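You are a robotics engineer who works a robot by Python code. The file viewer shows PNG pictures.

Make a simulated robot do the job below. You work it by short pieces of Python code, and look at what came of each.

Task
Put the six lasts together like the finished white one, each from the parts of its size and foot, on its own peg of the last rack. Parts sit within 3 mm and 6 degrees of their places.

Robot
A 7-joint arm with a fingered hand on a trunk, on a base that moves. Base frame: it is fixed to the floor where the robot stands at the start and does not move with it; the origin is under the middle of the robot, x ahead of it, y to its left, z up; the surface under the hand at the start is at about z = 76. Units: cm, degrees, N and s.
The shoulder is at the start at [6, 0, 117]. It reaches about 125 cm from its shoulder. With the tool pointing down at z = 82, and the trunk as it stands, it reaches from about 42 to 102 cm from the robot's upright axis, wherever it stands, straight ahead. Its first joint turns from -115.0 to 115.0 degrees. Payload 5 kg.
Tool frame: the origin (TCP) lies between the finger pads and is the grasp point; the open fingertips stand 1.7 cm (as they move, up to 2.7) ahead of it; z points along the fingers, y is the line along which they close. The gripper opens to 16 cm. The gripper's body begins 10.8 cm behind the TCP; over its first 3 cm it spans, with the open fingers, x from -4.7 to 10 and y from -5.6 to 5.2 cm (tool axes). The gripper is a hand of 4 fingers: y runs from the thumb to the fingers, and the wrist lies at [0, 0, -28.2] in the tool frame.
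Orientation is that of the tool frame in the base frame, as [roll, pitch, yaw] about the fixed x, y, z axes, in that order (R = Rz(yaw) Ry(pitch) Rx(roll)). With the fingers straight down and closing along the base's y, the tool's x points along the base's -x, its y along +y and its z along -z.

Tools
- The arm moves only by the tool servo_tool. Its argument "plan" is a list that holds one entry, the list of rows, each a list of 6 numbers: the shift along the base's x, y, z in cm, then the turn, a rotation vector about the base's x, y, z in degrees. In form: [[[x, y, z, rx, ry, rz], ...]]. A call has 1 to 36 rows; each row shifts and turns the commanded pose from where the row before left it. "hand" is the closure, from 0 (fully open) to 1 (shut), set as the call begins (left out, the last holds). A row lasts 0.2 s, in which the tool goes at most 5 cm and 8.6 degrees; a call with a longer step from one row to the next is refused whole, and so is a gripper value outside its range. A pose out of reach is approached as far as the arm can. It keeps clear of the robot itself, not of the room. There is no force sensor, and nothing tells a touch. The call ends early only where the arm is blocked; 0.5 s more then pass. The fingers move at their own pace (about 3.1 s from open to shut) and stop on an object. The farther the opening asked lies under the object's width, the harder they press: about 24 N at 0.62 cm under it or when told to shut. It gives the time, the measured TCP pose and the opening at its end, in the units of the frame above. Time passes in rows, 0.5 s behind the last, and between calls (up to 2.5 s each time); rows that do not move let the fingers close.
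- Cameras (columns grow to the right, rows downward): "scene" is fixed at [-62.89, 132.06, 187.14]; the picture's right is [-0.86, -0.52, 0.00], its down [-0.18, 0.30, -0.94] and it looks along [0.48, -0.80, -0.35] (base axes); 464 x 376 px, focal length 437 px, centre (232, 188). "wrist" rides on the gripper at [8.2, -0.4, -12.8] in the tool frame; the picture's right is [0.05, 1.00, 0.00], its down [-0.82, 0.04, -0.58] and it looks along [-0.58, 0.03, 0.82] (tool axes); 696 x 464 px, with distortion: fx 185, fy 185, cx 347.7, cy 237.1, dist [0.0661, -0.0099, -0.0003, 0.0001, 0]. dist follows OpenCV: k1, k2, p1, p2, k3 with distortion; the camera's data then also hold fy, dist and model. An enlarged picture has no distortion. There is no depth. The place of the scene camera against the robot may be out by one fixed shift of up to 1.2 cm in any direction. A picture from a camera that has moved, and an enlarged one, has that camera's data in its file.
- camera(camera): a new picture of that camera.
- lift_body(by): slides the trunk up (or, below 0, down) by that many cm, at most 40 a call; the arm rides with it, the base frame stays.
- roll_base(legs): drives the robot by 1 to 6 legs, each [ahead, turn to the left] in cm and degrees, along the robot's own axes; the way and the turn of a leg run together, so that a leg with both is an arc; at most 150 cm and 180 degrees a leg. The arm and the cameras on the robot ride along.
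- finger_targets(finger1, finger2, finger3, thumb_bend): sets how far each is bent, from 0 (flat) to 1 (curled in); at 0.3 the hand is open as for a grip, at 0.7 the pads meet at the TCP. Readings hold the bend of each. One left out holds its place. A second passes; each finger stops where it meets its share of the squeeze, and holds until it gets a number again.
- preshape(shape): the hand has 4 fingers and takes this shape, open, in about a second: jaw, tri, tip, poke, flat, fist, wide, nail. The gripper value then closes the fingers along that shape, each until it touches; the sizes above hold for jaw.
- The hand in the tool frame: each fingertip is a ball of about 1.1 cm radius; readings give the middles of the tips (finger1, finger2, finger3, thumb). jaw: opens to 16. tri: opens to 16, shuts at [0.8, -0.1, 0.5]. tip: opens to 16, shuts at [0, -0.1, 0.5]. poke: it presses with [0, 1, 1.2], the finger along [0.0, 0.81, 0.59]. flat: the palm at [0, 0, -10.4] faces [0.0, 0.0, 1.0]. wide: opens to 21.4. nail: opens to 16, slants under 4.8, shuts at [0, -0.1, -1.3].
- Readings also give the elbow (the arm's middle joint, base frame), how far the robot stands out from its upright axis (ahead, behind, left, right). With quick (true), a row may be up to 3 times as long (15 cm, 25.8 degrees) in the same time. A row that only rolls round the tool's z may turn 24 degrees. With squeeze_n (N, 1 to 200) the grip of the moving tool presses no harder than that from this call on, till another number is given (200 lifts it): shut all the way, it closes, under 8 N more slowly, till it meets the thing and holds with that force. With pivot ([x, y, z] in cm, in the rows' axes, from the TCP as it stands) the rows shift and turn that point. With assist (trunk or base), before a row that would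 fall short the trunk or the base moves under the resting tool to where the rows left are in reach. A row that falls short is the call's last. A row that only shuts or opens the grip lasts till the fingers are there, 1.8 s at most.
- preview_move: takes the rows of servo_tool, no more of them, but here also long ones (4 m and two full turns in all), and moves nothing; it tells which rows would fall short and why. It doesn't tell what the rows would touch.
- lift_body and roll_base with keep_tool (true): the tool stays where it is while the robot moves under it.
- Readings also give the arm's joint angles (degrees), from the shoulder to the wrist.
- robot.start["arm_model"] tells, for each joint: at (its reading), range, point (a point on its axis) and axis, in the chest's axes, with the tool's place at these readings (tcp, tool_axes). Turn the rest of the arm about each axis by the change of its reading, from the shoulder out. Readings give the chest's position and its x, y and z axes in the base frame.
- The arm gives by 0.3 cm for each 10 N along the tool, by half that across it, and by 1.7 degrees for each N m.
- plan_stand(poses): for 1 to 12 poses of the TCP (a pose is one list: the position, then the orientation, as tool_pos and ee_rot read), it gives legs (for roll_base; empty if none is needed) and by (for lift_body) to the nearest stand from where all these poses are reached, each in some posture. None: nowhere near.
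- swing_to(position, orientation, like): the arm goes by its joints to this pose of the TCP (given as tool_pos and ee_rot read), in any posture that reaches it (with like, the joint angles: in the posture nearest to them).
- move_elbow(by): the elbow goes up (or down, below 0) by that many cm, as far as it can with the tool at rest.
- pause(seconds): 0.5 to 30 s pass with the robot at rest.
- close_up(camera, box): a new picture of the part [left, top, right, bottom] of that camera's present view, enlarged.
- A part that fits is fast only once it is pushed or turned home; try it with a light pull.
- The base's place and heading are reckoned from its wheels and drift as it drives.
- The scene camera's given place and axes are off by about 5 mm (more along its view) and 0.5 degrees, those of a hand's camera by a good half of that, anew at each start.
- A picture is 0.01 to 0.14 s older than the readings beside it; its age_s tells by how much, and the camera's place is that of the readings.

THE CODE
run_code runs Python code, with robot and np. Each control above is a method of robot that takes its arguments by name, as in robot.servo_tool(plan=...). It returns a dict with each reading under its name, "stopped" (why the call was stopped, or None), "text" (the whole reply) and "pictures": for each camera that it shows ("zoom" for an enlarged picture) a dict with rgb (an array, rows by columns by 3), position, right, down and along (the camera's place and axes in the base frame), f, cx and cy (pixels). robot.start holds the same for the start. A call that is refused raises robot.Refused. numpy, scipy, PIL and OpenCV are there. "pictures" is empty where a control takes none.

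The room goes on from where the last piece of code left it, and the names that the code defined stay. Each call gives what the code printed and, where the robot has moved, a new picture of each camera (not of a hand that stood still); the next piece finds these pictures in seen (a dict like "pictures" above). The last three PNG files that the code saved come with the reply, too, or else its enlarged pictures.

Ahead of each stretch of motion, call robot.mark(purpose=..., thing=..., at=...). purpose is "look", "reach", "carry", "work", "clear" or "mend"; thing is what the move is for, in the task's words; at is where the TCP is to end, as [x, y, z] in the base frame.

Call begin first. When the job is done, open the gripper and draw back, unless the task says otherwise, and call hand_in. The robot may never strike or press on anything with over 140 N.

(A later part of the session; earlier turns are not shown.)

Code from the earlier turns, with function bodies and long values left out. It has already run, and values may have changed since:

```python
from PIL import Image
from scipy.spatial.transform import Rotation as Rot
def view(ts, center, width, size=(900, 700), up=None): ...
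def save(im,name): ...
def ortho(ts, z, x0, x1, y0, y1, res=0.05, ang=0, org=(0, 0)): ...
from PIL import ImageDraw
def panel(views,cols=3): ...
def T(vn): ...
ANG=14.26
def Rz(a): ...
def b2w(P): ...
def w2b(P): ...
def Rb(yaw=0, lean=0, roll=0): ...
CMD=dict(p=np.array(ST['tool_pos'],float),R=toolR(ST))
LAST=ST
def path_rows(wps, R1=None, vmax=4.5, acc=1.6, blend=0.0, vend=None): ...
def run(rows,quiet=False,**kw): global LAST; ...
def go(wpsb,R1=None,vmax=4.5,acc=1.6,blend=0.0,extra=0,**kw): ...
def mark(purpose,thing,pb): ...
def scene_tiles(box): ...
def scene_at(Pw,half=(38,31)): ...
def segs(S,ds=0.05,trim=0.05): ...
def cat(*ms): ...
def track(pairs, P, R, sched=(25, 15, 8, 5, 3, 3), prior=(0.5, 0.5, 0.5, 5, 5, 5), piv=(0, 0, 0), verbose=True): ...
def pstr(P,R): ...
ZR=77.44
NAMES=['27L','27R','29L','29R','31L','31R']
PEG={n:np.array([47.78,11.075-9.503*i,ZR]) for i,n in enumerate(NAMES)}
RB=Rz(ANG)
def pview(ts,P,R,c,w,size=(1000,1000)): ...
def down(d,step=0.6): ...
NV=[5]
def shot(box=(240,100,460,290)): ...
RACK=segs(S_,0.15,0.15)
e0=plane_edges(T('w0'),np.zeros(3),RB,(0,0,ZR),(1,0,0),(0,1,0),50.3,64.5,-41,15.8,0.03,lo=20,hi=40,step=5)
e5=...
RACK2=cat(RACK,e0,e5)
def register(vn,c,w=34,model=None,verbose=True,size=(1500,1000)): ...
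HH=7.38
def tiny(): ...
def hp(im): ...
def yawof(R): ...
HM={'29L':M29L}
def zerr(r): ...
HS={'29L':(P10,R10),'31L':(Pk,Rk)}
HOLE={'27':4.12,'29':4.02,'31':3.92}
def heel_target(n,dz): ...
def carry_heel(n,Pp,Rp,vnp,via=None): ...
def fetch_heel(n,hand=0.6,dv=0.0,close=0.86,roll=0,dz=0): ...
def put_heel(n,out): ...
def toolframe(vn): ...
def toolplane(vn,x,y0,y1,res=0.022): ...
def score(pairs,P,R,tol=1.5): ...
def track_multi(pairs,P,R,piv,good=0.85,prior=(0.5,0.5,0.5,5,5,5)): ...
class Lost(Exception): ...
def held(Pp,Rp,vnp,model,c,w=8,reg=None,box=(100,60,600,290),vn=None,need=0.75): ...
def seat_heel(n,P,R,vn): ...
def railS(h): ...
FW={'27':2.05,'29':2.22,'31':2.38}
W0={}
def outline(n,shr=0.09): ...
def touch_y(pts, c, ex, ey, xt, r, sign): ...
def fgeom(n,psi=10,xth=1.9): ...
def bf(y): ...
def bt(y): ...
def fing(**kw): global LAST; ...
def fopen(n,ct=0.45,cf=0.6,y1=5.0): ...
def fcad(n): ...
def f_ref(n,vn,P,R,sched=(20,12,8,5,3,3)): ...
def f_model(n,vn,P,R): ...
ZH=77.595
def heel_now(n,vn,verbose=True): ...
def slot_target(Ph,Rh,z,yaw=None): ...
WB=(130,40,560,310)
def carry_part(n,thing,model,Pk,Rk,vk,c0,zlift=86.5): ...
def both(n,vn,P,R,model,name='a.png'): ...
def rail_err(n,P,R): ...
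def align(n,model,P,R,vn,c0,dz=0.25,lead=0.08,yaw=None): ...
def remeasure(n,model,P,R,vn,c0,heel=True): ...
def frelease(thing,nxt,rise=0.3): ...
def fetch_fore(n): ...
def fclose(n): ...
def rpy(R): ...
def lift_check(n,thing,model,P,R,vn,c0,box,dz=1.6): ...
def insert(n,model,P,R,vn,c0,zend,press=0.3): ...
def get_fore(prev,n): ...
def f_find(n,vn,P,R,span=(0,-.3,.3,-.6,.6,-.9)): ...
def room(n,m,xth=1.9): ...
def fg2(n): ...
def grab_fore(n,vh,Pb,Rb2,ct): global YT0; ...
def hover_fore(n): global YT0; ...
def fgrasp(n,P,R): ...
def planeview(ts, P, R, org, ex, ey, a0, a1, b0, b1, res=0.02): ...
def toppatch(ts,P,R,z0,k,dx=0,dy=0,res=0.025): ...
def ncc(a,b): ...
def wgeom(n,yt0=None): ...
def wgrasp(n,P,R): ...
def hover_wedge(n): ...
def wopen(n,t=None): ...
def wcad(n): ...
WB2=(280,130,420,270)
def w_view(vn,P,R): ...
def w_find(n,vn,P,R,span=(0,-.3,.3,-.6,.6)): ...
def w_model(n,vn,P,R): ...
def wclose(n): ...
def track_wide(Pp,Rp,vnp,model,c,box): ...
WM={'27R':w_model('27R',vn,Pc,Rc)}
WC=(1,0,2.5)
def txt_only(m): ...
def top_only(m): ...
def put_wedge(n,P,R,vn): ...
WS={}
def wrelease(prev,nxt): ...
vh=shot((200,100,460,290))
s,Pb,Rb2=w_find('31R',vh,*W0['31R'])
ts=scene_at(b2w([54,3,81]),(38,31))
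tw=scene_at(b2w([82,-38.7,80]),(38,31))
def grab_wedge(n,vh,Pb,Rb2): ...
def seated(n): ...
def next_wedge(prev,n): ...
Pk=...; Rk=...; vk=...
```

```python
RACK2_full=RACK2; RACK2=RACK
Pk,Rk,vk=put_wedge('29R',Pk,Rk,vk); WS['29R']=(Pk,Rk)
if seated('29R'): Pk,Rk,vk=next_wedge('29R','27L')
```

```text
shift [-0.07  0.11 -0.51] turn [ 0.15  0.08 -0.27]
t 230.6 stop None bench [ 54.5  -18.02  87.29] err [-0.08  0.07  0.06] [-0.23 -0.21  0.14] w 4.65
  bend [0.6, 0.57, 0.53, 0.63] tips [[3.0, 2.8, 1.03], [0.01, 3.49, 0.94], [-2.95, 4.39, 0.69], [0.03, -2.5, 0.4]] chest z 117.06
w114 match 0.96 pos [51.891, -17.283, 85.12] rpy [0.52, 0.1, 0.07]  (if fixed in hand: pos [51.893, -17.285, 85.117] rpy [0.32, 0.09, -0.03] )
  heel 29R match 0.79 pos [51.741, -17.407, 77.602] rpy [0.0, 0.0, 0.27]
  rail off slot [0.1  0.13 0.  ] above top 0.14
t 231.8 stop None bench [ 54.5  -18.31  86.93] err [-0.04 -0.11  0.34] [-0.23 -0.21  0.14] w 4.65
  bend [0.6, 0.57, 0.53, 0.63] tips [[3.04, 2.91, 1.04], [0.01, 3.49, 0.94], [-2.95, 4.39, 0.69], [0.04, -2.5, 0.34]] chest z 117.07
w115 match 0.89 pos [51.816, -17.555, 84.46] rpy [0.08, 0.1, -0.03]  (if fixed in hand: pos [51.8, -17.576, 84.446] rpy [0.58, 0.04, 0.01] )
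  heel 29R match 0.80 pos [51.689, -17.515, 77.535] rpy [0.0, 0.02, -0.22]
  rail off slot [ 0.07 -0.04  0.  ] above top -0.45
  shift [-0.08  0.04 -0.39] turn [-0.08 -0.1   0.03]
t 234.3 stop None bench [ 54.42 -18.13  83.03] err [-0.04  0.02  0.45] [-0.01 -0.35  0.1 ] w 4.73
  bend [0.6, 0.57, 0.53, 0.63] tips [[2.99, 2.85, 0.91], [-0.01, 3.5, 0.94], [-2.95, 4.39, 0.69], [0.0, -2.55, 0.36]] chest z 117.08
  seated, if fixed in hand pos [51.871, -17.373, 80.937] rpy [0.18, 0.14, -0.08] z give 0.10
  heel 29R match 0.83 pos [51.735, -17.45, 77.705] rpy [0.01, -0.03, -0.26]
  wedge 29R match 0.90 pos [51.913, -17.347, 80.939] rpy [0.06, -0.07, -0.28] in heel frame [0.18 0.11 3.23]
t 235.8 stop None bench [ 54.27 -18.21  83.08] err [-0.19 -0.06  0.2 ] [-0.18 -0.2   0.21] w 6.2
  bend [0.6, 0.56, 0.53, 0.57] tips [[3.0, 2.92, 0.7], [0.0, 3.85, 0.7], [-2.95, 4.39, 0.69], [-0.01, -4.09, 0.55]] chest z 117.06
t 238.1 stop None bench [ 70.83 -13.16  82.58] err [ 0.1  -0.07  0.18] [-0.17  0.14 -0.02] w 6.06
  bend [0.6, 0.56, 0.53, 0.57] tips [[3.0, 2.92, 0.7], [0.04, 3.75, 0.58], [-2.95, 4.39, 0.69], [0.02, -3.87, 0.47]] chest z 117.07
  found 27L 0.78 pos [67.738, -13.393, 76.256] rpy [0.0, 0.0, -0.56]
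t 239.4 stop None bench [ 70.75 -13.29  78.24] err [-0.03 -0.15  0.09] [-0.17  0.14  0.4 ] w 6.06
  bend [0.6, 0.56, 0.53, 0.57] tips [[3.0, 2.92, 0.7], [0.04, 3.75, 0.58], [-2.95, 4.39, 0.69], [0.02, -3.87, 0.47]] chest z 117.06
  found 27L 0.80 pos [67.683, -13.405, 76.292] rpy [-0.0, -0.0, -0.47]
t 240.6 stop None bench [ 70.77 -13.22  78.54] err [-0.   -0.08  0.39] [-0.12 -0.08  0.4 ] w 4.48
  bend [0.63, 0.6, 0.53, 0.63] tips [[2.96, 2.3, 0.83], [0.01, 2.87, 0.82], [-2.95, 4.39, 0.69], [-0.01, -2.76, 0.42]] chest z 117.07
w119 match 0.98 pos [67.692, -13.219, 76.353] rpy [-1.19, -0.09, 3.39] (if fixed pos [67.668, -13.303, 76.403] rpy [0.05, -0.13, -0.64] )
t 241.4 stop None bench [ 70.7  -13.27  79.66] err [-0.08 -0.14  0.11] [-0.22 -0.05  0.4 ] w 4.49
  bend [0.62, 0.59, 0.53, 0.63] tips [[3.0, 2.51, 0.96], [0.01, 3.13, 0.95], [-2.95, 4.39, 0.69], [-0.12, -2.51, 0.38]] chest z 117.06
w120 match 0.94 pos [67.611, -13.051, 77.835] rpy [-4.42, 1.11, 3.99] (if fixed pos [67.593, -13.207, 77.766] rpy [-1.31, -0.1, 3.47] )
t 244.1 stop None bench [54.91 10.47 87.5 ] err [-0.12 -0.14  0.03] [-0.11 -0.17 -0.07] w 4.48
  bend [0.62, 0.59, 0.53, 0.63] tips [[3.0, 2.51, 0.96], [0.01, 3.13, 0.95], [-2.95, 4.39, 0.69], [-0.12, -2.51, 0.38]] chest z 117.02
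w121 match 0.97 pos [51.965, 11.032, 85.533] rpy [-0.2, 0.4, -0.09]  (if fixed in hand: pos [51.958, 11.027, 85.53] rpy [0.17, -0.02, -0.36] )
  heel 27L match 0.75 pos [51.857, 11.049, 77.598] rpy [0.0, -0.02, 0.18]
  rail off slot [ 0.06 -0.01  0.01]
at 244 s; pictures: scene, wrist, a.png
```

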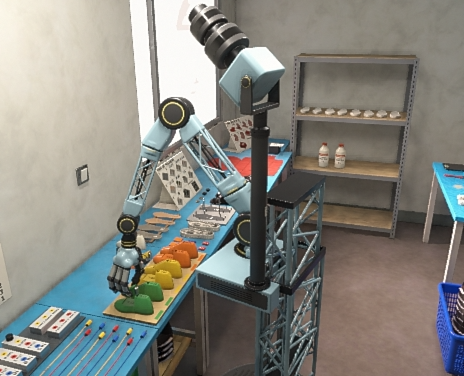

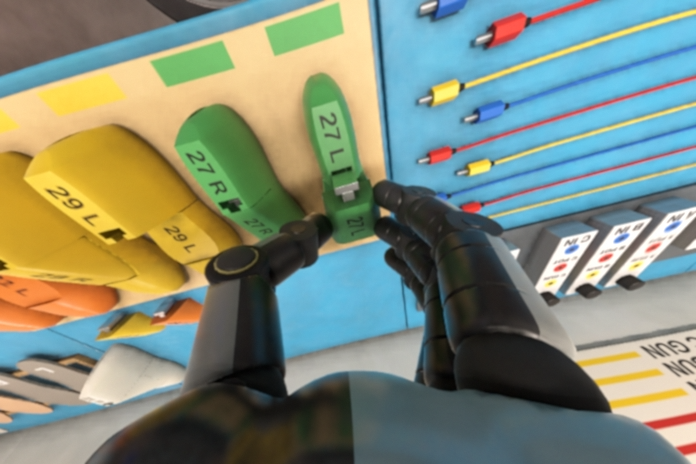

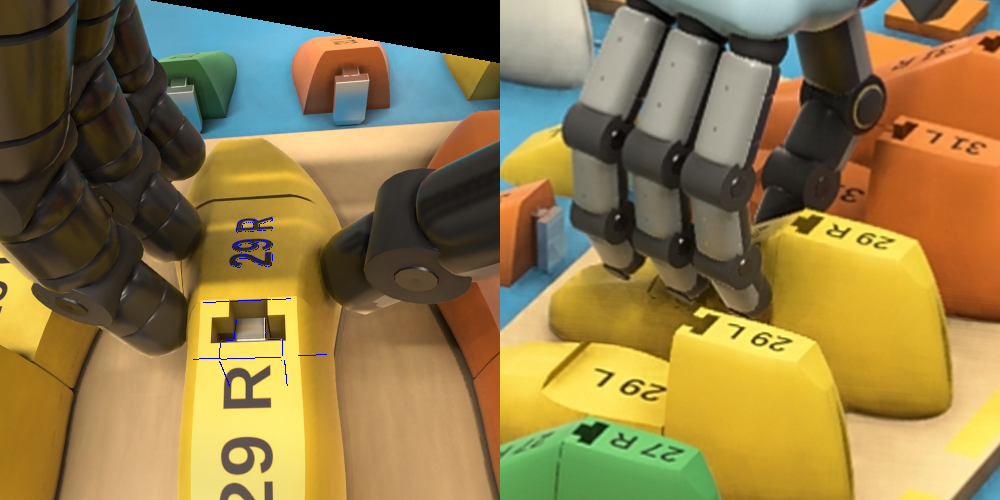

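```python
Pk,Rk,vk=put_wedge('27L',Pk,Rk,vk); WS['27L']=(Pk,Rk)
if seated('27L'): Pk,Rk,vk=next_wedge('27L','31L')
```

```text
shift [-0.03  0.01 -0.29] turn [ 0.2  -0.4   0.09]
t 245.0 stop None bench [54.83 10.6  87.34] err [-0.16 -0.02  0.15] [-0.23 -0.21  0.04] w 4.48
  bend [0.62, 0.59, 0.53, 0.63] tips [[3.0, 2.51, 0.96], [0.01, 3.13, 0.95], [-2.95, 4.39, 0.69], [-0.12, -2.51, 0.38]] chest z 116.91
w122 match 0.97 pos [51.952, 11.09, 85.339] rpy [-0.02, 0.02, -0.08]  (if fixed in hand: pos [51.951, 11.09, 85.341] rpy [-0.01, 0.01, -0.09] )
  heel 27L match 0.78 pos [51.882, 11.053, 77.635] rpy [0.01, 0.01, 0.14]
  rail off slot [0.02 0.04 0.  ] above top 0.32
t 246.3 stop None bench [54.87 10.61 86.49] err [-0.14  0.02  0.13] [-0.23 -0.21  0.04] w 4.46
  bend [0.62, 0.59, 0.53, 0.63] tips [[3.0, 2.51, 0.96], [0.01, 3.13, 0.95], [-2.95, 4.39, 0.69], [-0.12, -2.51, 0.38]] chest z 116.91
w123 match 0.95 pos [51.985, 10.976, 84.349] rpy [-0.35, 0.66, 0.11]  (if fixed in hand: pos [52.001, 10.978, 84.326] rpy [-0.12, 0.07, -0.06] )
  heel 27L match 0.83 pos [51.84, 11.005, 77.546] rpy [-0.01, -0.01, 0.43]
  rail off slot [ 0.1  -0.03  0.01] above top -0.58
  shift [-0.12  0.01 -0.37] turn [ 0.35 -0.66 -0.11]
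t 248.7 stop None bench [54.86 10.67 83.02] err [-0.03  0.06  0.52] [-0.15 -0.2   0.15] w 4.58
  bend [0.63, 0.6, 0.53, 0.62] tips [[3.05, 2.43, 0.92], [-0.04, 2.95, 0.83], [-2.95, 4.39, 0.69], [-0.01, -2.84, 0.4]] chest z 116.93
  seated, if fixed in hand pos [51.961, 11.224, 80.987] rpy [0.08, -0.19, 0.16] z give 0.40
  heel 27L match 0.93 pos [51.854, 11.01, 77.669] rpy [-0.0, -0.11, 0.32]
  wedge 27L match 0.95 pos [51.932, 10.95, 81.055] rpy [-0.05, -0.15, 0.36] in heel frame [ 0.08 -0.06  3.39]
t 250.7 stop None bench [54.88 10.51 82.97] err [-0.01 -0.1   0.17] [-0.37 -0.24  0.25] w 6.47
  bend [0.58, 0.54, 0.53, 0.57] tips [[3.0, 3.41, 0.73], [-0.05, 4.22, 0.61], [-2.95, 4.39, 0.69], [0.07, -3.85, 0.49]] chest z 116.91
t 253.8 stop None bench [ 70.31 -22.21  82.43] err [-0.22 -0.14  0.03] [-0.31 -0.04  0.14] w 6.47
  bend [0.58, 0.54, 0.53, 0.57] tips [[2.99, 3.49, 0.61], [-0.05, 4.22, 0.61], [-2.95, 4.39, 0.69], [0.07, -3.85, 0.49]] chest z 116.91
  found 31L 0.77 pos [67.481, -21.991, 76.355] rpy [0.0, -0.0, -0.07]
t 255.0 stop None bench [ 70.39 -22.15  78.29] err [-0.12 -0.2   0.14] [-0.31 -0.04  0.21] w 6.47
  bend [0.58, 0.54, 0.53, 0.57] tips [[2.99, 3.49, 0.61], [-0.05, 4.22, 0.61], [-2.95, 4.39, 0.69], [0.07, -3.85, 0.49]] chest z 116.91
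  found 31L 0.75 pos [67.514, -21.963, 76.301] rpy [0.0, -0.01, 0.03]
t 256.3 stop None bench [ 70.4  -22.16  78.62] err [-0.12 -0.21  0.47] [-0.16 -0.27  0.21] w 4.87
  bend [0.6, 0.58, 0.53, 0.63] tips [[3.01, 2.92, 0.81], [-0.02, 3.49, 0.72], [-2.95, 4.39, 0.69], [0.04, -2.63, 0.4]] chest z 116.91
w127 match 0.99 pos [67.438, -21.904, 76.399] rpy [-1.34, -0.12, 3.39] (if fixed pos [67.367, -22.09, 76.489] rpy [0.1, -0.11, 0.14] )
t 257.1 stop None bench [ 70.44 -22.13  79.52] err [-0.08 -0.18 -0.03] [-0.24 -0.15  0.31] w 4.86
  bend [0.59, 0.57, 0.53, 0.63] tips [[2.98, 3.08, 0.96], [0.0, 3.59, 0.81], [-2.95, 4.39, 0.69], [-0.01, -2.47, 0.44]] chest z 116.9
w128 match 0.98 pos [67.597, -21.527, 77.62] rpy [-4.69, 1.67, 3.94] (if fixed pos [67.616, -21.658, 77.524] rpy [-1.44, -0.05, 3.32] )
t 259.4 stop None bench [ 54.55 -27.8   87.72] err [-0.05 -0.01  0.04] [-0.17 -0.35  0.34] w 4.85
  bend [0.59, 0.57, 0.53, 0.63] tips [[2.98, 3.08, 0.96], [0.0, 3.59, 0.81], [-2.95, 4.39, 0.69], [-0.01, -2.47, 0.44]] chest z 116.91
w129 match 0.98 pos [51.817, -27.013, 85.622] rpy [-0.15, 0.09, 0.16]  (if fixed in hand: pos [51.809, -27.014, 85.628] rpy [0.04, -0.1, 0.06] )
  heel 31L match 0.76 pos [51.732, -27.017, 77.599] rpy [0.0, -0.01, -0.66]
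  rail off slot [ 0.04 -0.01  0.  ]
at 259 s; pictures: scene, wrist, a.png
```

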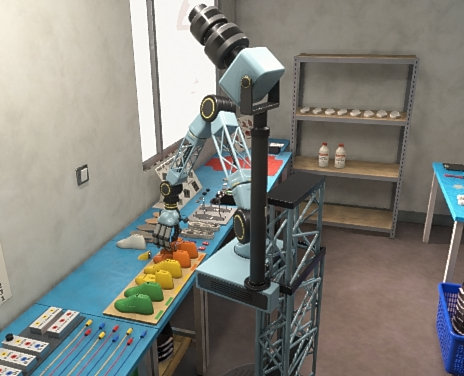

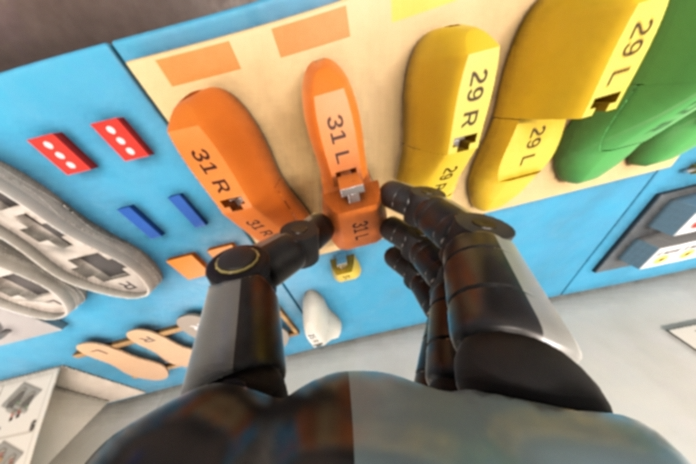

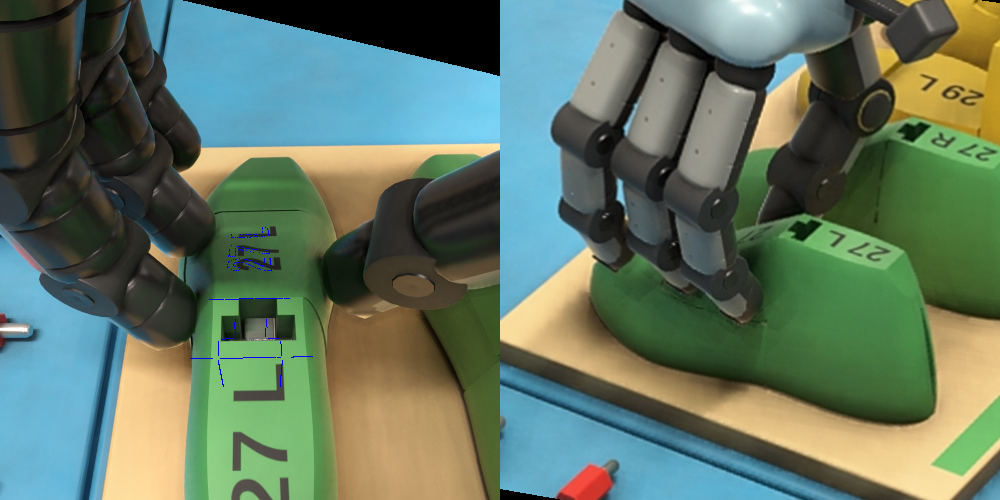

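```python
Pk,Rk,vk=put_wedge('31L',Pk,Rk,vk); WS['31L']=(Pk,Rk)
if seated('31L'): Pk,Rk,vk=next_wedge('31L','29L')
```

```text
shift [-0.   -0.02 -0.39] turn [ 0.15 -0.09 -0.16]
t 260.0 stop None bench [ 54.45 -27.84  87.37] err [-0.15 -0.03  0.08] [-0.3  -0.16 -0.01] w 4.85
  bend [0.59, 0.57, 0.53, 0.63] tips [[2.98, 3.08, 0.96], [0.0, 3.59, 0.81], [-2.95, 4.39, 0.69], [-0.01, -2.47, 0.44]] chest z 116.91
w130 match 0.98 pos [51.73, -27.056, 85.296] rpy [-0.14, 0.16, -0.4]  (if fixed in hand: pos [51.73, -27.054, 85.296] rpy [-0.11, 0.16, -0.39] )
  heel 31L match 0.74 pos [51.727, -27.031, 77.586] rpy [-0.0, -0.01, -0.65]
  rail off slot [-0.04 -0.03  0.  ] above top 0.33
t 261.4 stop None bench [ 54.64 -27.82  86.55] err [-0.03 -0.03  0.09] [-0.3  -0.16 -0.01] w 4.85
  bend [0.59, 0.57, 0.53, 0.63] tips [[2.98, 3.08, 0.96], [0.0, 3.59, 0.81], [-2.95, 4.39, 0.69], [-0.01, -2.47, 0.44]] chest z 116.91
w131 match 0.96 pos [51.856, -26.966, 84.703] rpy [-0.14, 0.22, -0.37]  (if fixed in hand: pos [51.86, -26.964, 84.698] rpy [-0.07, 0.19, -0.4] )
  heel 31L match 0.75 pos [51.784, -27.0, 77.696] rpy [0.0, -0.01, -0.75]
  rail off slot [0.02 0.03 0.  ] above top -0.37
  shift [-0.02 -0.02 -0.39] turn [ 0.14 -0.22  0.37]
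t 263.8 stop None bench [ 54.67 -27.6   82.89] err [0.02 0.21 0.68] [-0.03  0.04  0.02] w 5.18
  bend [0.61, 0.59, 0.53, 0.62] tips [[3.05, 2.79, 0.84], [-0.02, 3.35, 0.65], [-2.95, 4.39, 0.69], [0.0, -3.15, 0.57]] chest z 116.92
  seated, if fixed in hand pos [51.807, -26.842, 80.892] rpy [0.17, 0.05, 0.09] z give 0.58
  heel 31L match 0.94 pos [51.677, -27.108, 77.638] rpy [-0.02, -0.1, -1.14]
  wedge 31L match 0.90 pos [51.764, -27.15, 81.01] rpy [-0.09, -0.18, -0.56] in heel frame [ 0.09 -0.04  3.37]
t 265.8 stop None bench [ 54.49 -27.89  82.75] err [-0.16 -0.08  0.24] [-0.25 -0.    0.22] w 6.51
  bend [0.58, 0.54, 0.53, 0.57] tips [[2.91, 3.34, 0.64], [-0.04, 4.2, 0.57], [-2.95, 4.39, 0.69], [0.04, -3.99, 0.36]] chest z 116.91
t 268.1 stop None bench [ 70.66 -30.75  82.6 ] err [ 0.03 -0.14  0.2 ] [-0.08  0.12  0.04] w 6.45
  bend [0.58, 0.54, 0.53, 0.57] tips [[2.91, 3.34, 0.64], [-0.02, 4.33, 0.59], [-2.95, 4.39, 0.69], [-0.05, -3.88, 0.37]] chest z 117.15
  found 29L 0.78 pos [67.615, -30.815, 76.296] rpy [-0.0, -0.0, -0.05]
t 269.4 stop None bench [ 70.72 -30.66  78.3 ] err [ 0.07 -0.07  0.15] [-0.08  0.12  0.09] w 6.45
  bend [0.58, 0.54, 0.53, 0.57] tips [[2.91, 3.34, 0.64], [-0.02, 4.33, 0.59], [-2.95, 4.39, 0.69], [-0.05, -3.88, 0.37]] chest z 117.15
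  found 29L 0.74 pos [67.613, -30.585, 76.275] rpy [-0.0, -0.01, 0.01]
t 270.6 stop None bench [ 70.72 -30.7   78.43] err [ 0.07 -0.11  0.28] [-0.1   0.02  0.09] w 4.65
  bend [0.62, 0.6, 0.53, 0.63] tips [[2.98, 2.51, 0.76], [0.11, 3.06, 0.77], [-2.95, 4.39, 0.69], [0.03, -2.8, 0.45]] chest z 117.15
w135 match 0.93 pos [67.69, -30.647, 76.249] rpy [0.05, -0.11, 3.91] (if fixed pos [67.705, -30.713, 76.379] rpy [-0.0, -0.17, -0.01] )
t 271.4 stop None bench [ 70.56 -30.64  79.68] err [-0.09 -0.05  0.13] [-0.1   0.02  0.09] w 4.65
  bend [0.61, 0.59, 0.53, 0.63] tips [[3.06, 2.78, 0.95], [-0.03, 3.06, 0.86], [-2.95, 4.39, 0.69], [0.0, -2.6, 0.38]] chest z 117.15
w136 match 0.95 pos [67.498, -30.483, 77.741] rpy [-3.58, 2.32, 4.74] (if fixed pos [67.528, -30.599, 77.598] rpy [-0.04, 0.04, 3.92] )
t 274.2 stop None bench [54.7  -8.46 87.87] err [-0.27 -0.01  0.24] [-0.21 -0.37  0.44] w 4.65
  bend [0.61, 0.59, 0.53, 0.63] tips [[3.06, 2.78, 0.95], [-0.03, 3.06, 0.86], [-2.95, 4.39, 0.69], [0.0, -2.6, 0.38]] chest z 117.15
w137 match 0.97 pos [51.823, -7.963, 85.592] rpy [-0.7, 0.46, 0.6]  (if fixed in hand: pos [51.818, -7.968, 85.588] rpy [0.06, -0.4, 0.22] )
  heel 29L match 0.86 pos [51.858, -7.982, 77.609] rpy [0.0, -0.03, 0.11]
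  rail off slot [-0.08  0.01  0.01]
at 274 s; pictures: scene, wrist, a.png
```

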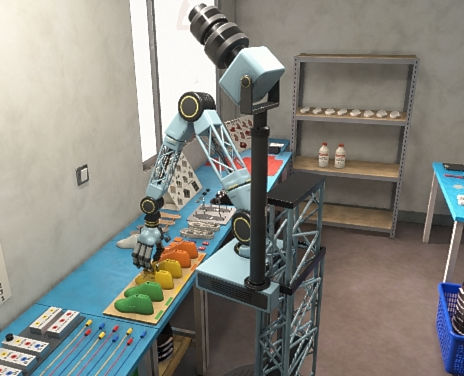

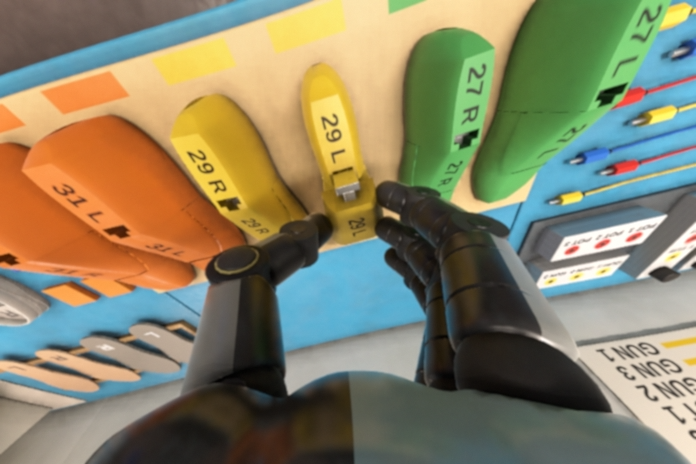

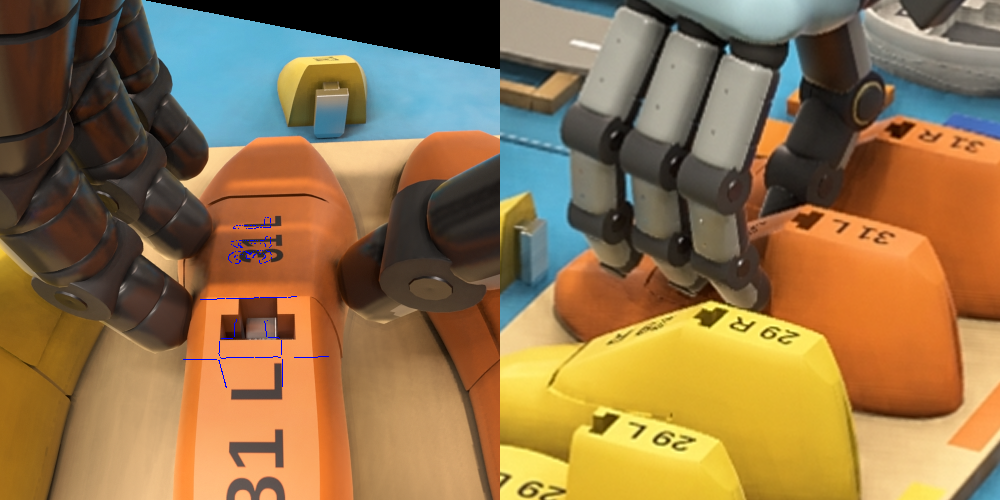

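```python
_ins=insert
def put_wedge(n,P,R,vn):
    P,R,vn=insert(n,WM[n],P,R,vn,WC,77.6+3.3,press=0.25)
    v=pview(T(vn),P,R,(1.5,0,3),10); s,P,R=track_multi([(v,top_only(WM[n]),3)],P,R,(2,0,2.5),good=0.8,prior=(.3,.3,.3,1,1,2))
    Ph,Rh=HS[n]; print('  wedge',n,'match %.2f'%s,pstr(P,R),'in heel frame',Rh.T@(P-Ph))
    return P,R,vn
Pk,Rk,vk=put_wedge('29L',Pk,Rk,vk); WS['29L']=(Pk,Rk)
if seated('29L'):
    c=w2b(CMD['p']); e=(57.5,-12.7,103)
    mark('clear','instep wedge 29 L',e)
    run(down(-0.25,0.3),quiet=True); fing(**wopen('29L',LAST['fingertips']))
    rows=path_rows([b2w(p) for p in [(c[0],c[1],92),e]],None,4.0,1.2,blend=3)
    rv=Rot.from_matrix(Rb(0,0,0)@CMD['R'].T).as_rotvec(degrees=True)
    for i in range(3,len(rows)): rows[i][3:]=list(rv/(len(rows)-3))
    run(rows[:3],quiet=True) if False else None
    r=run(rows)
```

```text
shift [ 0.1  -0.08 -0.33] turn [ 0.71 -0.46 -0.6 ]
t 275.0 stop None bench [55.02 -8.76 87.51] err [-0.05 -0.23  0.21] [-0.38 -0.19  0.46] w 4.65
  bend [0.61, 0.59, 0.53, 0.63] tips [[3.06, 2.78, 0.95], [-0.03, 3.06, 0.86], [-2.95, 4.39, 0.69], [0.0, -2.6, 0.38]] chest z 117.15
w138 match 0.96 pos [52.04, -8.047, 85.273] rpy [-0.07, 0.18, 0.11]  (if fixed in hand: pos [52.038, -8.046, 85.276] rpy [-0.03, 0.17, 0.11] )
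  heel 29L match 0.87 pos [51.845, -7.999, 77.586] rpy [0.0, -0.03, 0.12]
  rail off slot [ 0.15 -0.05  0.  ] above top 0.31
t 276.3 stop None bench [54.93 -8.53 86.81] err [-0.05 -0.04  0.32] [-0.29 -0.22  0.46] w 4.65
  bend [0.61, 0.59, 0.53, 0.63] tips [[3.06, 2.78, 0.95], [-0.03, 3.06, 0.86], [-2.95, 4.39, 0.69], [0.0, -2.6, 0.38]] chest z 117.15
w139 match 0.95 pos [51.944, -7.85, 84.563] rpy [-0.15, 0.1, 0.13]  (if fixed in hand: pos [51.945, -7.851, 84.56] rpy [-0.18, 0.11, 0.12] )
  heel 29L match 0.91 pos [51.868, -7.9, 77.676] rpy [0.0, -0.08, 0.1]
  rail off slot [0.04 0.05 0.  ] above top -0.49
  shift [-0.04 -0.06 -0.4 ] turn [ 0.15 -0.1  -0.13]
t 278.8 stop None bench [54.88 -8.5  83.09] err [-0.06  0.05  0.51] [-0.34 -0.14  0.1 ] w 4.79
  bend [0.62, 0.6, 0.53, 0.62] tips [[2.99, 2.59, 0.8], [-0.01, 2.9, 0.81], [-2.95, 4.39, 0.69], [0.0, -2.87, 0.39]] chest z 117.05
  seated, if fixed in hand pos [51.918, -7.896, 80.918] rpy [-0.02, 0.07, -0.35] z give 0.19
  heel 29L match 1.00 pos [51.815, -8.053, 77.555] rpy [0.0, -0.02, -0.24]
  wedge 29L match 0.90 pos [51.879, -8.116, 80.971] rpy [-0.08, -0.07, -0.36] in heel frame [ 0.07 -0.06  3.42]
t 280.3 stop None bench [54.85 -8.54 83.1 ] err [-0.09  0.01  0.27] [-0.37 -0.24 -0.  ] w 6.19
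  bend [0.6, 0.56, 0.53, 0.57] tips [[3.03, 2.99, 0.74], [-0.04, 3.92, 0.57], [-2.95, 4.39, 0.69], [0.01, -4.0, 0.49]] chest z 117.06
t 282.6 stop None bench [ 57.36 -12.66 103.07] err [-0.14  0.04  0.07] [ 0.   -0.3   0.14] w 6.02
  bend [0.6, 0.56, 0.53, 0.57] tips [[3.03, 2.99, 0.74], [-0.04, 3.92, 0.57], [-2.95, 4.39, 0.69], [-0.05, -3.88, 0.34]] chest z 117.01
at 283 s; pictures: scene, wrist, a.png
```

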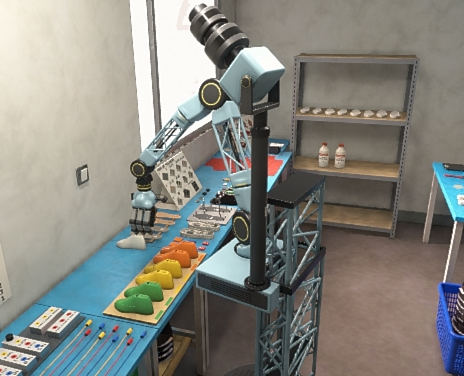

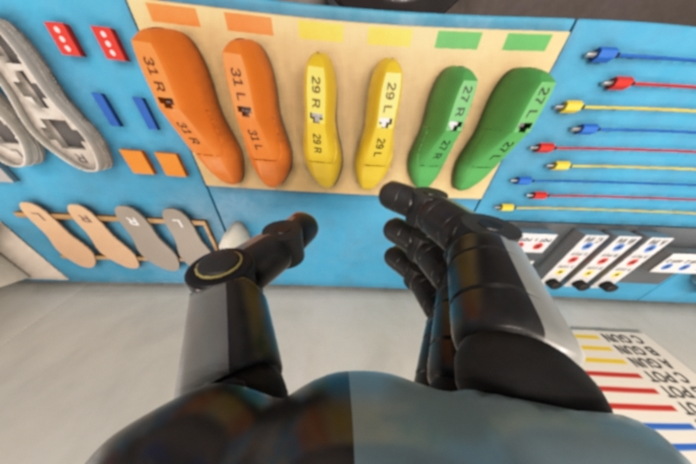

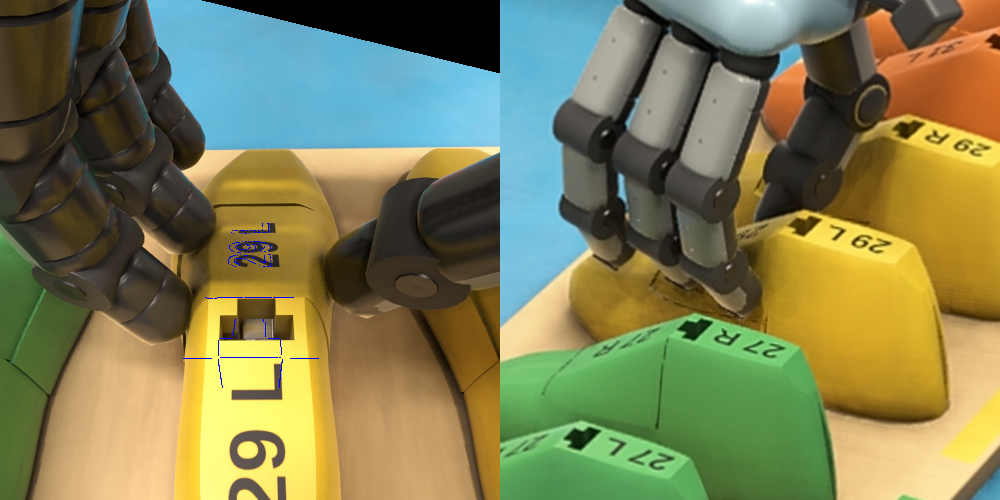

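```python
vf=shot((110,0,590,215))
edge=segs([((64.89,16.0,ZR),(64.89,-41.3,ZR))],0.2,0)
v_,Pr,Rr=register(vf,[48,-12.7,ZR],w=64,model=cat(RACK,edge),size=(1800,900))
for n in NAMES:
    P,R=heel_target(n,ZH-ZR),RB
    v=pview(T(vf),P,R,(0,0,HH),14,(700,700))
    s,Ph,Rh=track_multi([(v,HM[n],3)],P,R,(-3,0,HH),good=0.75,prior=(.2,.2,.03,.1,.1,2))
    Pw=Ph+Rh@[0.05,0,3.33]; s2,Pw,Rw=track_multi([(v,txt_only(WM[n]),3)],Pw,Rh,(2.5,0,2.3),good=0.7,prior=(.2,.2,.05,.2,.2,2))
    d=w2b(Ph+Rh@[-HOLE[n[:2]],0,0])-PEG[n]
    print(n,'heel %.2f'%s,'hole-peg',d,'yaw %.2f'%yawof(Rh),'| wedge %.2f'%s2,Rh.T@(Pw-Ph),'yaw %.2f'%yawof(Rw),'text y off',(w2b(Pw+Rw@[2.7,0,0])-PEG[n])[1].round(2))
im=Image.fromarray(ortho(T(vf),ZR+0.9,40,66,-43,18,0.04,ANG)); d=ImageDraw.Draw(im)
for p in np.concatenate([e0['pts'],e5['pts']]):
    if p[0]>57.2 or p[0]<46.5 or (p[0]<54.5): d.point(((18-p[1])/0.04,(66-p[0])/0.04),fill=(0,0,255))
im.save('a.png')
TSf=scene_tiles([90,230,215,335])
save(view(TSf,b2w([53,-12,80]),56,(1400,1000),up=[0,0,1]),'b.png')
```

```text
fit ['576/863 med 0.18'] sd [0.01 0.02 0.03 0.08 0.12 0.02]
  camera corrected by [-0.   -0.02 -0.09] [ 0.02 -0.01  0.09]
27L heel 0.95 hole-peg [-0.05 -0.04  0.17] yaw -0.47 | wedge 1.00 [0.03 0.15 3.33] yaw -0.34 text y off 0.06
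27R heel 0.96 hole-peg [-0.02  0.06  0.16] yaw 0.12 | wedge 1.00 [0.07 0.19 3.34] yaw -0.24 text y off 0.24
29L heel 0.99 hole-peg [ 0.03 -0.06  0.16] yaw -0.86 | wedge 1.00 [ 0.01 -0.01  3.32] yaw -0.52 text y off -0.15
29R heel 0.83 hole-peg [-0.07 -0.03  0.16] yaw -2.81 | wedge 0.99 [-0.01 -0.07  3.31] yaw -3.34 text y off -0.46
31L heel 0.81 hole-peg [ 0.   -0.04  0.16] yaw -1.52 | wedge 1.00 [ 0.03 -0.17  3.33] yaw -1.50 text y off -0.39
31R heel 0.81 hole-peg [-0.09 -0.06  0.16] yaw -0.75 | wedge 1.00 [ 0.03 -0.26  3.33] yaw -1.39 text y off -0.44
at 283 s; pictures: a.png, b.png
```

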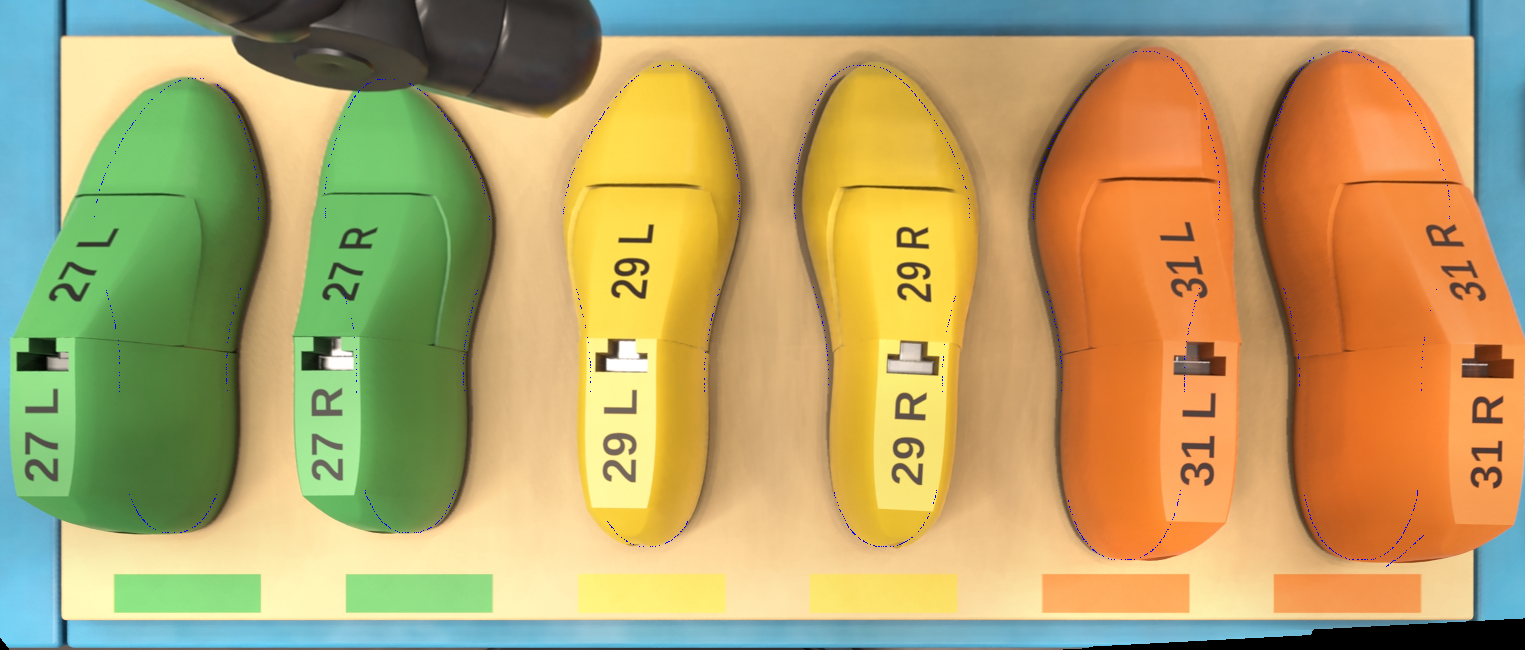

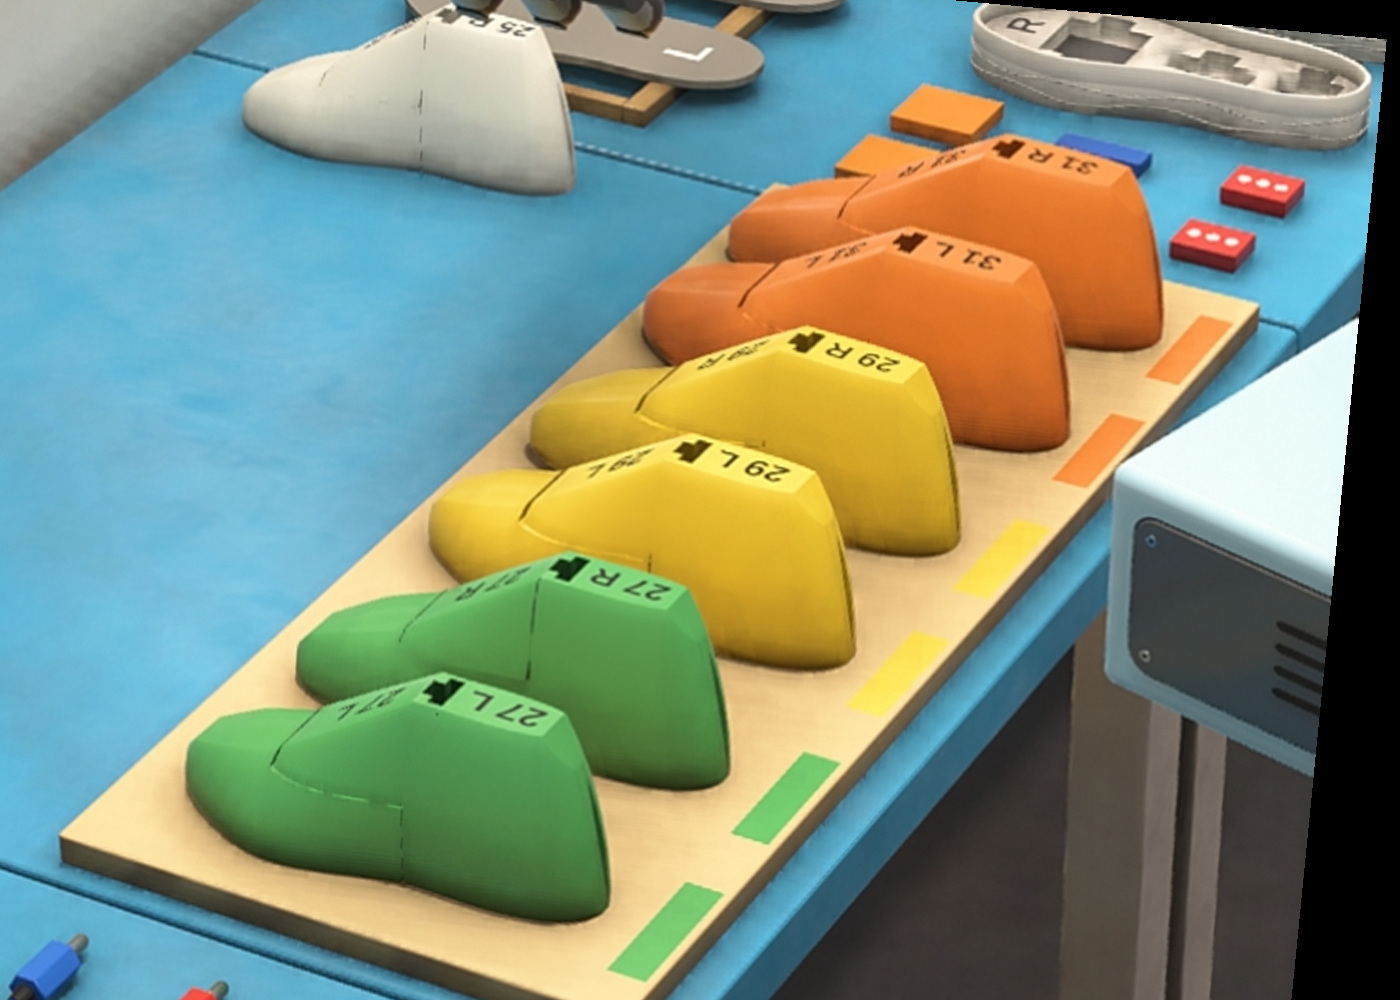

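```python
def survey(vf,TSf,names=NAMES):
    out={}
    for n in names:
        P,R=heel_target(n,ZH-ZR),RB
        v=pview(T(vf),P,R,(0,0,HH),14,(700,700))
        s,Ph,Rh=track_multi([(v,HM[n],3)],P,R,(-3,0,HH),good=0.75,prior=(.2,.2,.2,.3,.3,2))
        Pw=Ph+Rh@[0.05,0,3.4]; s2,Pw,Rw=track_multi([(v,txt_only(WM[n]),3)],Pw,Rh,(2.5,0,2.3),good=0.7,prior=(.2,.2,.3,.2,.2,2))
        vs=view(TSf,Ph+[0,0,HH],12,(600,600),up=[0,0,1])
        Ph2,Rh2=track([(v,HM[n],3),(vs,HM[n],4)],Ph,Rh,sched=(8,5,3),prior=(.2,.2,.2,.1,.1,2),piv=(-3,0,HH),verbose=False)
        Pw2,Rw2=track([(v,txt_only(WM[n]),3),(vs,txt_only(WM[n]),4)],Pw,Rw,sched=(8,5,3),prior=(.2,.2,.2,.1,.1,2),piv=(2.5,0,2.3),verbose=False)
        print(n,'heel front',w2b(Ph2)-PEG[n],'yaw %.2f'%yawof(Rh2),'| wedge in heel',Rh2.T@(Pw2-Ph2),'yaw %.2f'%yawof(Rw2),'middle off %.2f'%(w2b(Pw2+Rw2@[2.2,0,0])-PEG[n])[1])
        out[n]=(Ph2,Rh2)
    return out
SV=survey(vf,TSf)
def foreviews(vf,names=NAMES):
    ims=[]
    for n in names:
        c=PEG[n][1]; im=Image.fromarray(ortho(T(vf),ZR,54,65,c-4.75,c+4.75,0.02,ANG)); d=ImageDraw.Draw(im)
        for p in e0['pts']:
            if p[0]>57 or p[0]<55: d.point(((c+4.75-p[1])/0.02,(65-p[0])/0.02),fill=(0,0,255))
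        ims.append(np.array(im)[:550,:474])
    return panel(ims,3)
save(foreviews(vf),'a.png')
```

```text
27L heel front [ 4.07 -0.08  0.17] yaw -0.42 | wedge in heel [-0.02 -0.06  3.59] yaw -0.00 middle off -0.14
27R heel front [4.1  0.08 0.16] yaw 0.13 | wedge in heel [0.02 0.07 3.56] yaw -0.14 middle off 0.14
29L heel front [ 4.05 -0.11  0.15] yaw -0.84 | wedge in heel [ 0.01 -0.    3.29] yaw -0.54 middle off -0.14
29R heel front [ 3.96 -0.22  0.16] yaw -2.80 | wedge in heel [ 0.07 -0.14  2.83] yaw -3.14 middle off -0.49
31L heel front [ 3.94 -0.    0.46] yaw -1.50 | wedge in heel [-0.03 -0.21  3.27] yaw -1.50 middle off -0.27
31R heel front [ 3.83 -0.1   0.16] yaw -0.71 | wedge in heel [-0.02 -0.09  3.56] yaw -1.61 middle off -0.26
at 283 s; pictures: a.png
```

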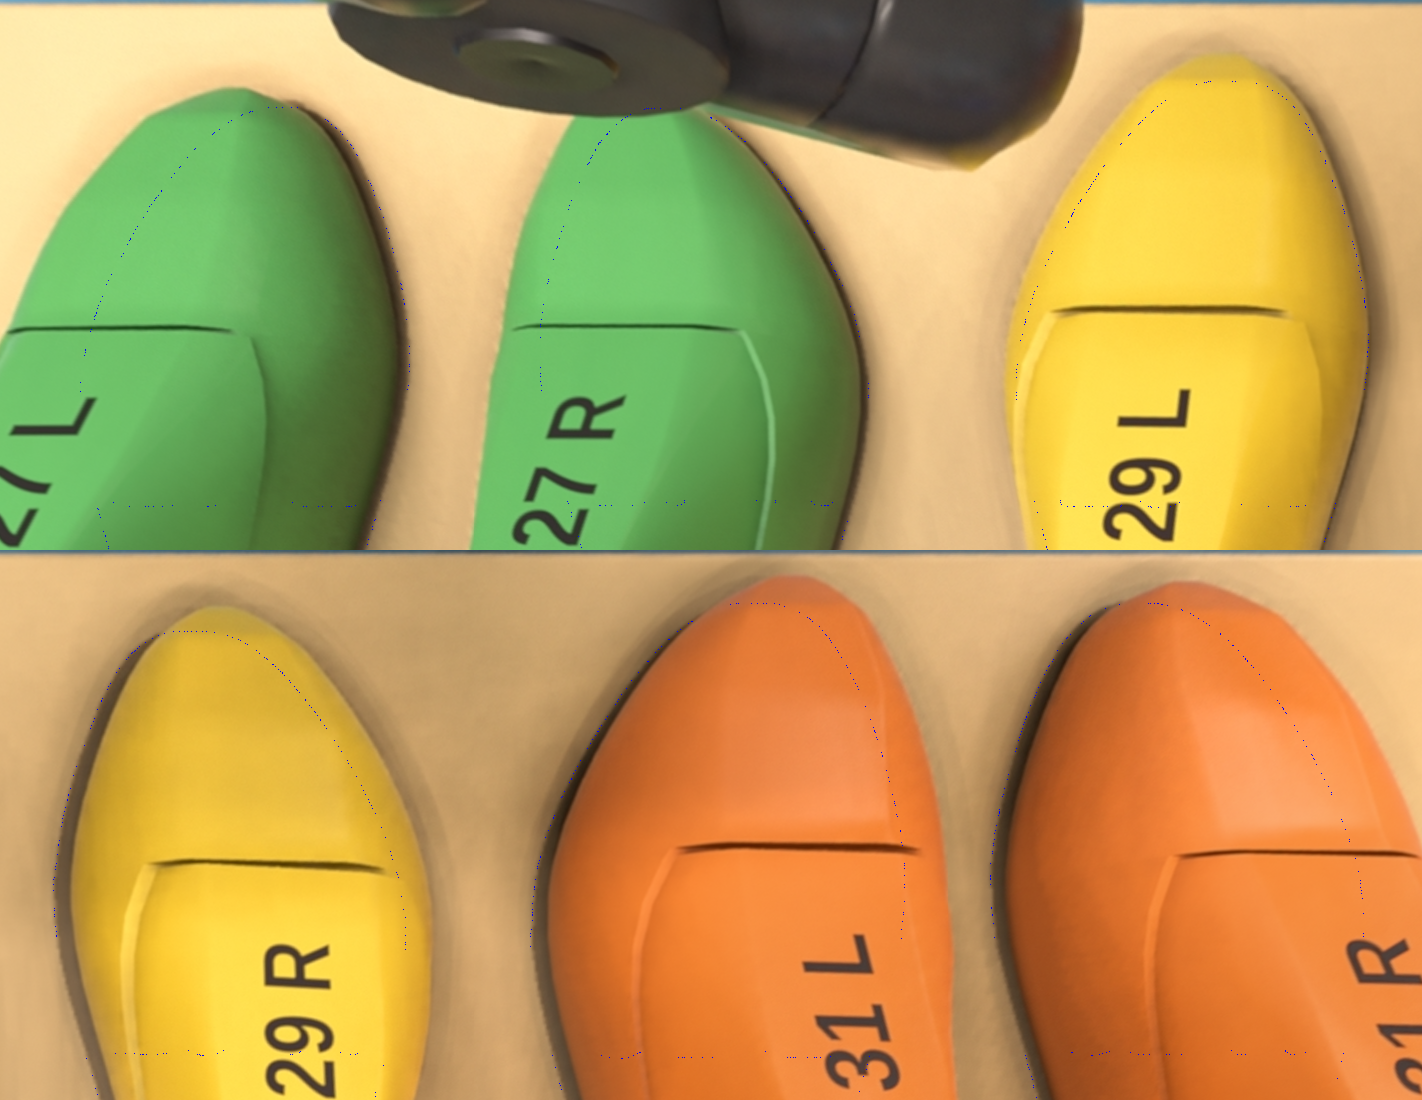

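```python
def last_now(n,guess_h,guess_o):
    vn=shot(WB); register(vn,[50,PEG[n][1],ZR],model=RACK,verbose=False)
    Ph,Rh=guess_h; Ph=Ph.copy(); Ph[2]=ZH; v=pview(T(vn),Ph,Rh,(-1,0,HH),11)
    s,Ph,Rh=track_multi([(v,HM[n],3)],Ph,RB@Rz(yawof(Rh)),(-3,0,HH),good=0.8,prior=(.2,.2,.1,.15,.15,2))
    s2,Pw,Rw=track_multi([(v,top_only(WM[n]),3)],Ph+Rh@[0.06,0,3.38],Rh,(2,0,2.5),good=0.8,prior=(.2,.2,.1,.3,.3,2))
    hole=w2b(Ph+Rh@[-HOLE[n[:2]],0,0])-PEG[n]; o=(w2b(Pw+Rw@[2.2,0,0])-PEG[n])[1]
    Pt_,Rt_=toolframe(vn); tips=(Pt_+np.array(LAST['fingertips'])@Rt_.T-Pw)@Rw
    print(' ',n,'match %.2f %.2f'%(s,s2),'hole-peg',hole,'heel yaw %.2f'%yawof(Rh),'wedge yaw %.2f'%yawof(Rw),'wedge middle off %.2f'%o,'thumb',tips[3],'f1',tips[0])
    return (Ph,Rh),o,tips
def straddle(n,o,first=False):
    g,Rg=wgrasp(n,b2w(PEG[n]+[HOLE[n[:2]]+0.05,0,0]),RB); g[2]=83.05; g[1]+=o+(0.0 if n[:2]=='29' else 0.15); c=w2b(CMD['p'])
    mark('mend','turn last %s %s straight on its peg'%(n[:2],n[2]),g)
    wp=[(g[0],g[1],89),g] if first else [(c[0],c[1]-0.25,c[2]+0.6),(c[0],c[1]-0.25,88.2),(g[0],g[1],88.2),g]
    rows=path_rows([b2w(p) for p in wp],None,3.0,1.0,blend=3 if first else [0.3,1.5,1.5])
    rv=Rot.from_matrix(Rg@CMD['R'].T).as_rotvec(degrees=True); k=max(3,len(rows)//2)
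    for i in range(k): rows[i][3:]=list(rv/k)
    return run(rows)
straddle('29R',-0.45,True)
h,o,tips=last_now('29R',SV['29R'],-0.45)
gap=-tips[3][1]-(FW['29']-0.11+1.17); print('thumb gap',gap)
d=float(np.clip(gap-o,0,1.1)); r=run([list(b2w([0,d/4,0]))+[0,0,0]]*4)
h,o,tips=last_now('29R',(heel_target('29R',0.15),RB@Rz(-0.7)),0); tiny()
```

```text
t 285.0 stop None bench [ 54.76 -17.93  83.14] err [-0.12 -0.08  0.09] [-0.38 -0.33  0.34] w 6.02
  bend [0.6, 0.56, 0.53, 0.57] tips [[3.03, 2.99, 0.74], [-0.04, 3.92, 0.57], [-2.95, 4.39, 0.69], [-0.05, -3.88, 0.34]] chest z 117.01
  29R match 0.83 0.98 hole-peg [-0.08  0.03  0.2 ] heel yaw -2.83 wedge yaw -3.02 wedge middle off -0.34 thumb [ 2.38 -3.9   1.81] f1 [0.38 3.37 1.59]
thumb gap 0.6181357326639207
t 286.2 stop None bench [ 54.79 -16.93  83.15] err [-0.1  -0.03  0.1 ] [-0.38 -0.33  0.34] w 6.07
  bend [0.6, 0.56, 0.53, 0.57] tips [[3.03, 2.99, 0.74], [-0.04, 3.92, 0.57], [-2.95, 4.39, 0.69], [-0.05, -3.88, 0.34]] chest z 117.01
  29R match 0.97 0.99 hole-peg [-0.07 -0.02  0.23] heel yaw -2.00 wedge yaw -1.99 wedge middle off -0.19 thumb [ 2.35 -3.16  1.8 ] f1 [0.47 4.14 1.57]
at 286 s; pictures: scene, wrist, t.png
```

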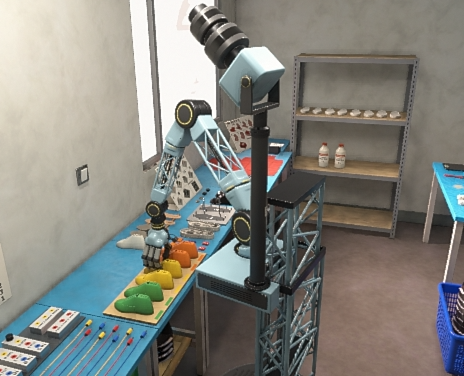

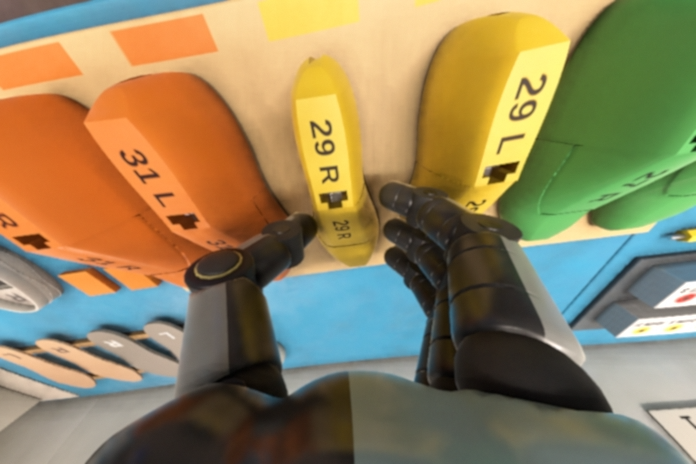

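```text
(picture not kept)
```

```python
r=run([list(b2w([0,0.12,0]))+[0,0,0]]*2)
h,o,tips=last_now('29R',h,0)
vn='w%d'%NV[0]
for n in('31L','29L'):
    P,R=SV[n]; P=P.copy(); P[2]=ZH; v=pview(T(vn),P,R,(-2,0,HH),11)
    s,Ph,Rh=track_multi([(v,HM[n],3)],P,RB@Rz(yawof(R)),(-3,0,HH),good=0.8,prior=(.2,.2,.1,.15,.15,2)); print(n,round(s,2),pstr(Ph,Rh),PEG[n])
tiny()
```

```text
t 287.1 stop None bench [ 54.82 -16.65  83.2 ] err [-0.07  0.01  0.15] [-0.38 -0.33  0.34] w 6.01
  bend [0.6, 0.56, 0.53, 0.56] tips [[3.03, 2.99, 0.74], [-0.04, 3.92, 0.57], [-2.95, 4.39, 0.69], [-0.06, -3.77, 0.27]] chest z 116.91
  29R match 0.96 1.00 hole-peg [-0.11  0.07  0.15] heel yaw 0.18 wedge yaw 1.49 wedge middle off 0.18 thumb [ 2.2  -3.15  1.88] f1 [0.73 4.15 1.58]
31L 0.9 pos [51.67, -26.937, 77.61] rpy [0.01, 0.03, -1.24] [ 47.78 -26.94  77.44]
29L 1.0 pos [51.789, -8.083, 77.569] rpy [-0.03, 0.0, -0.94] [47.78 -7.93 77.44]
at 287 s; pictures: scene, wrist, t.png
```

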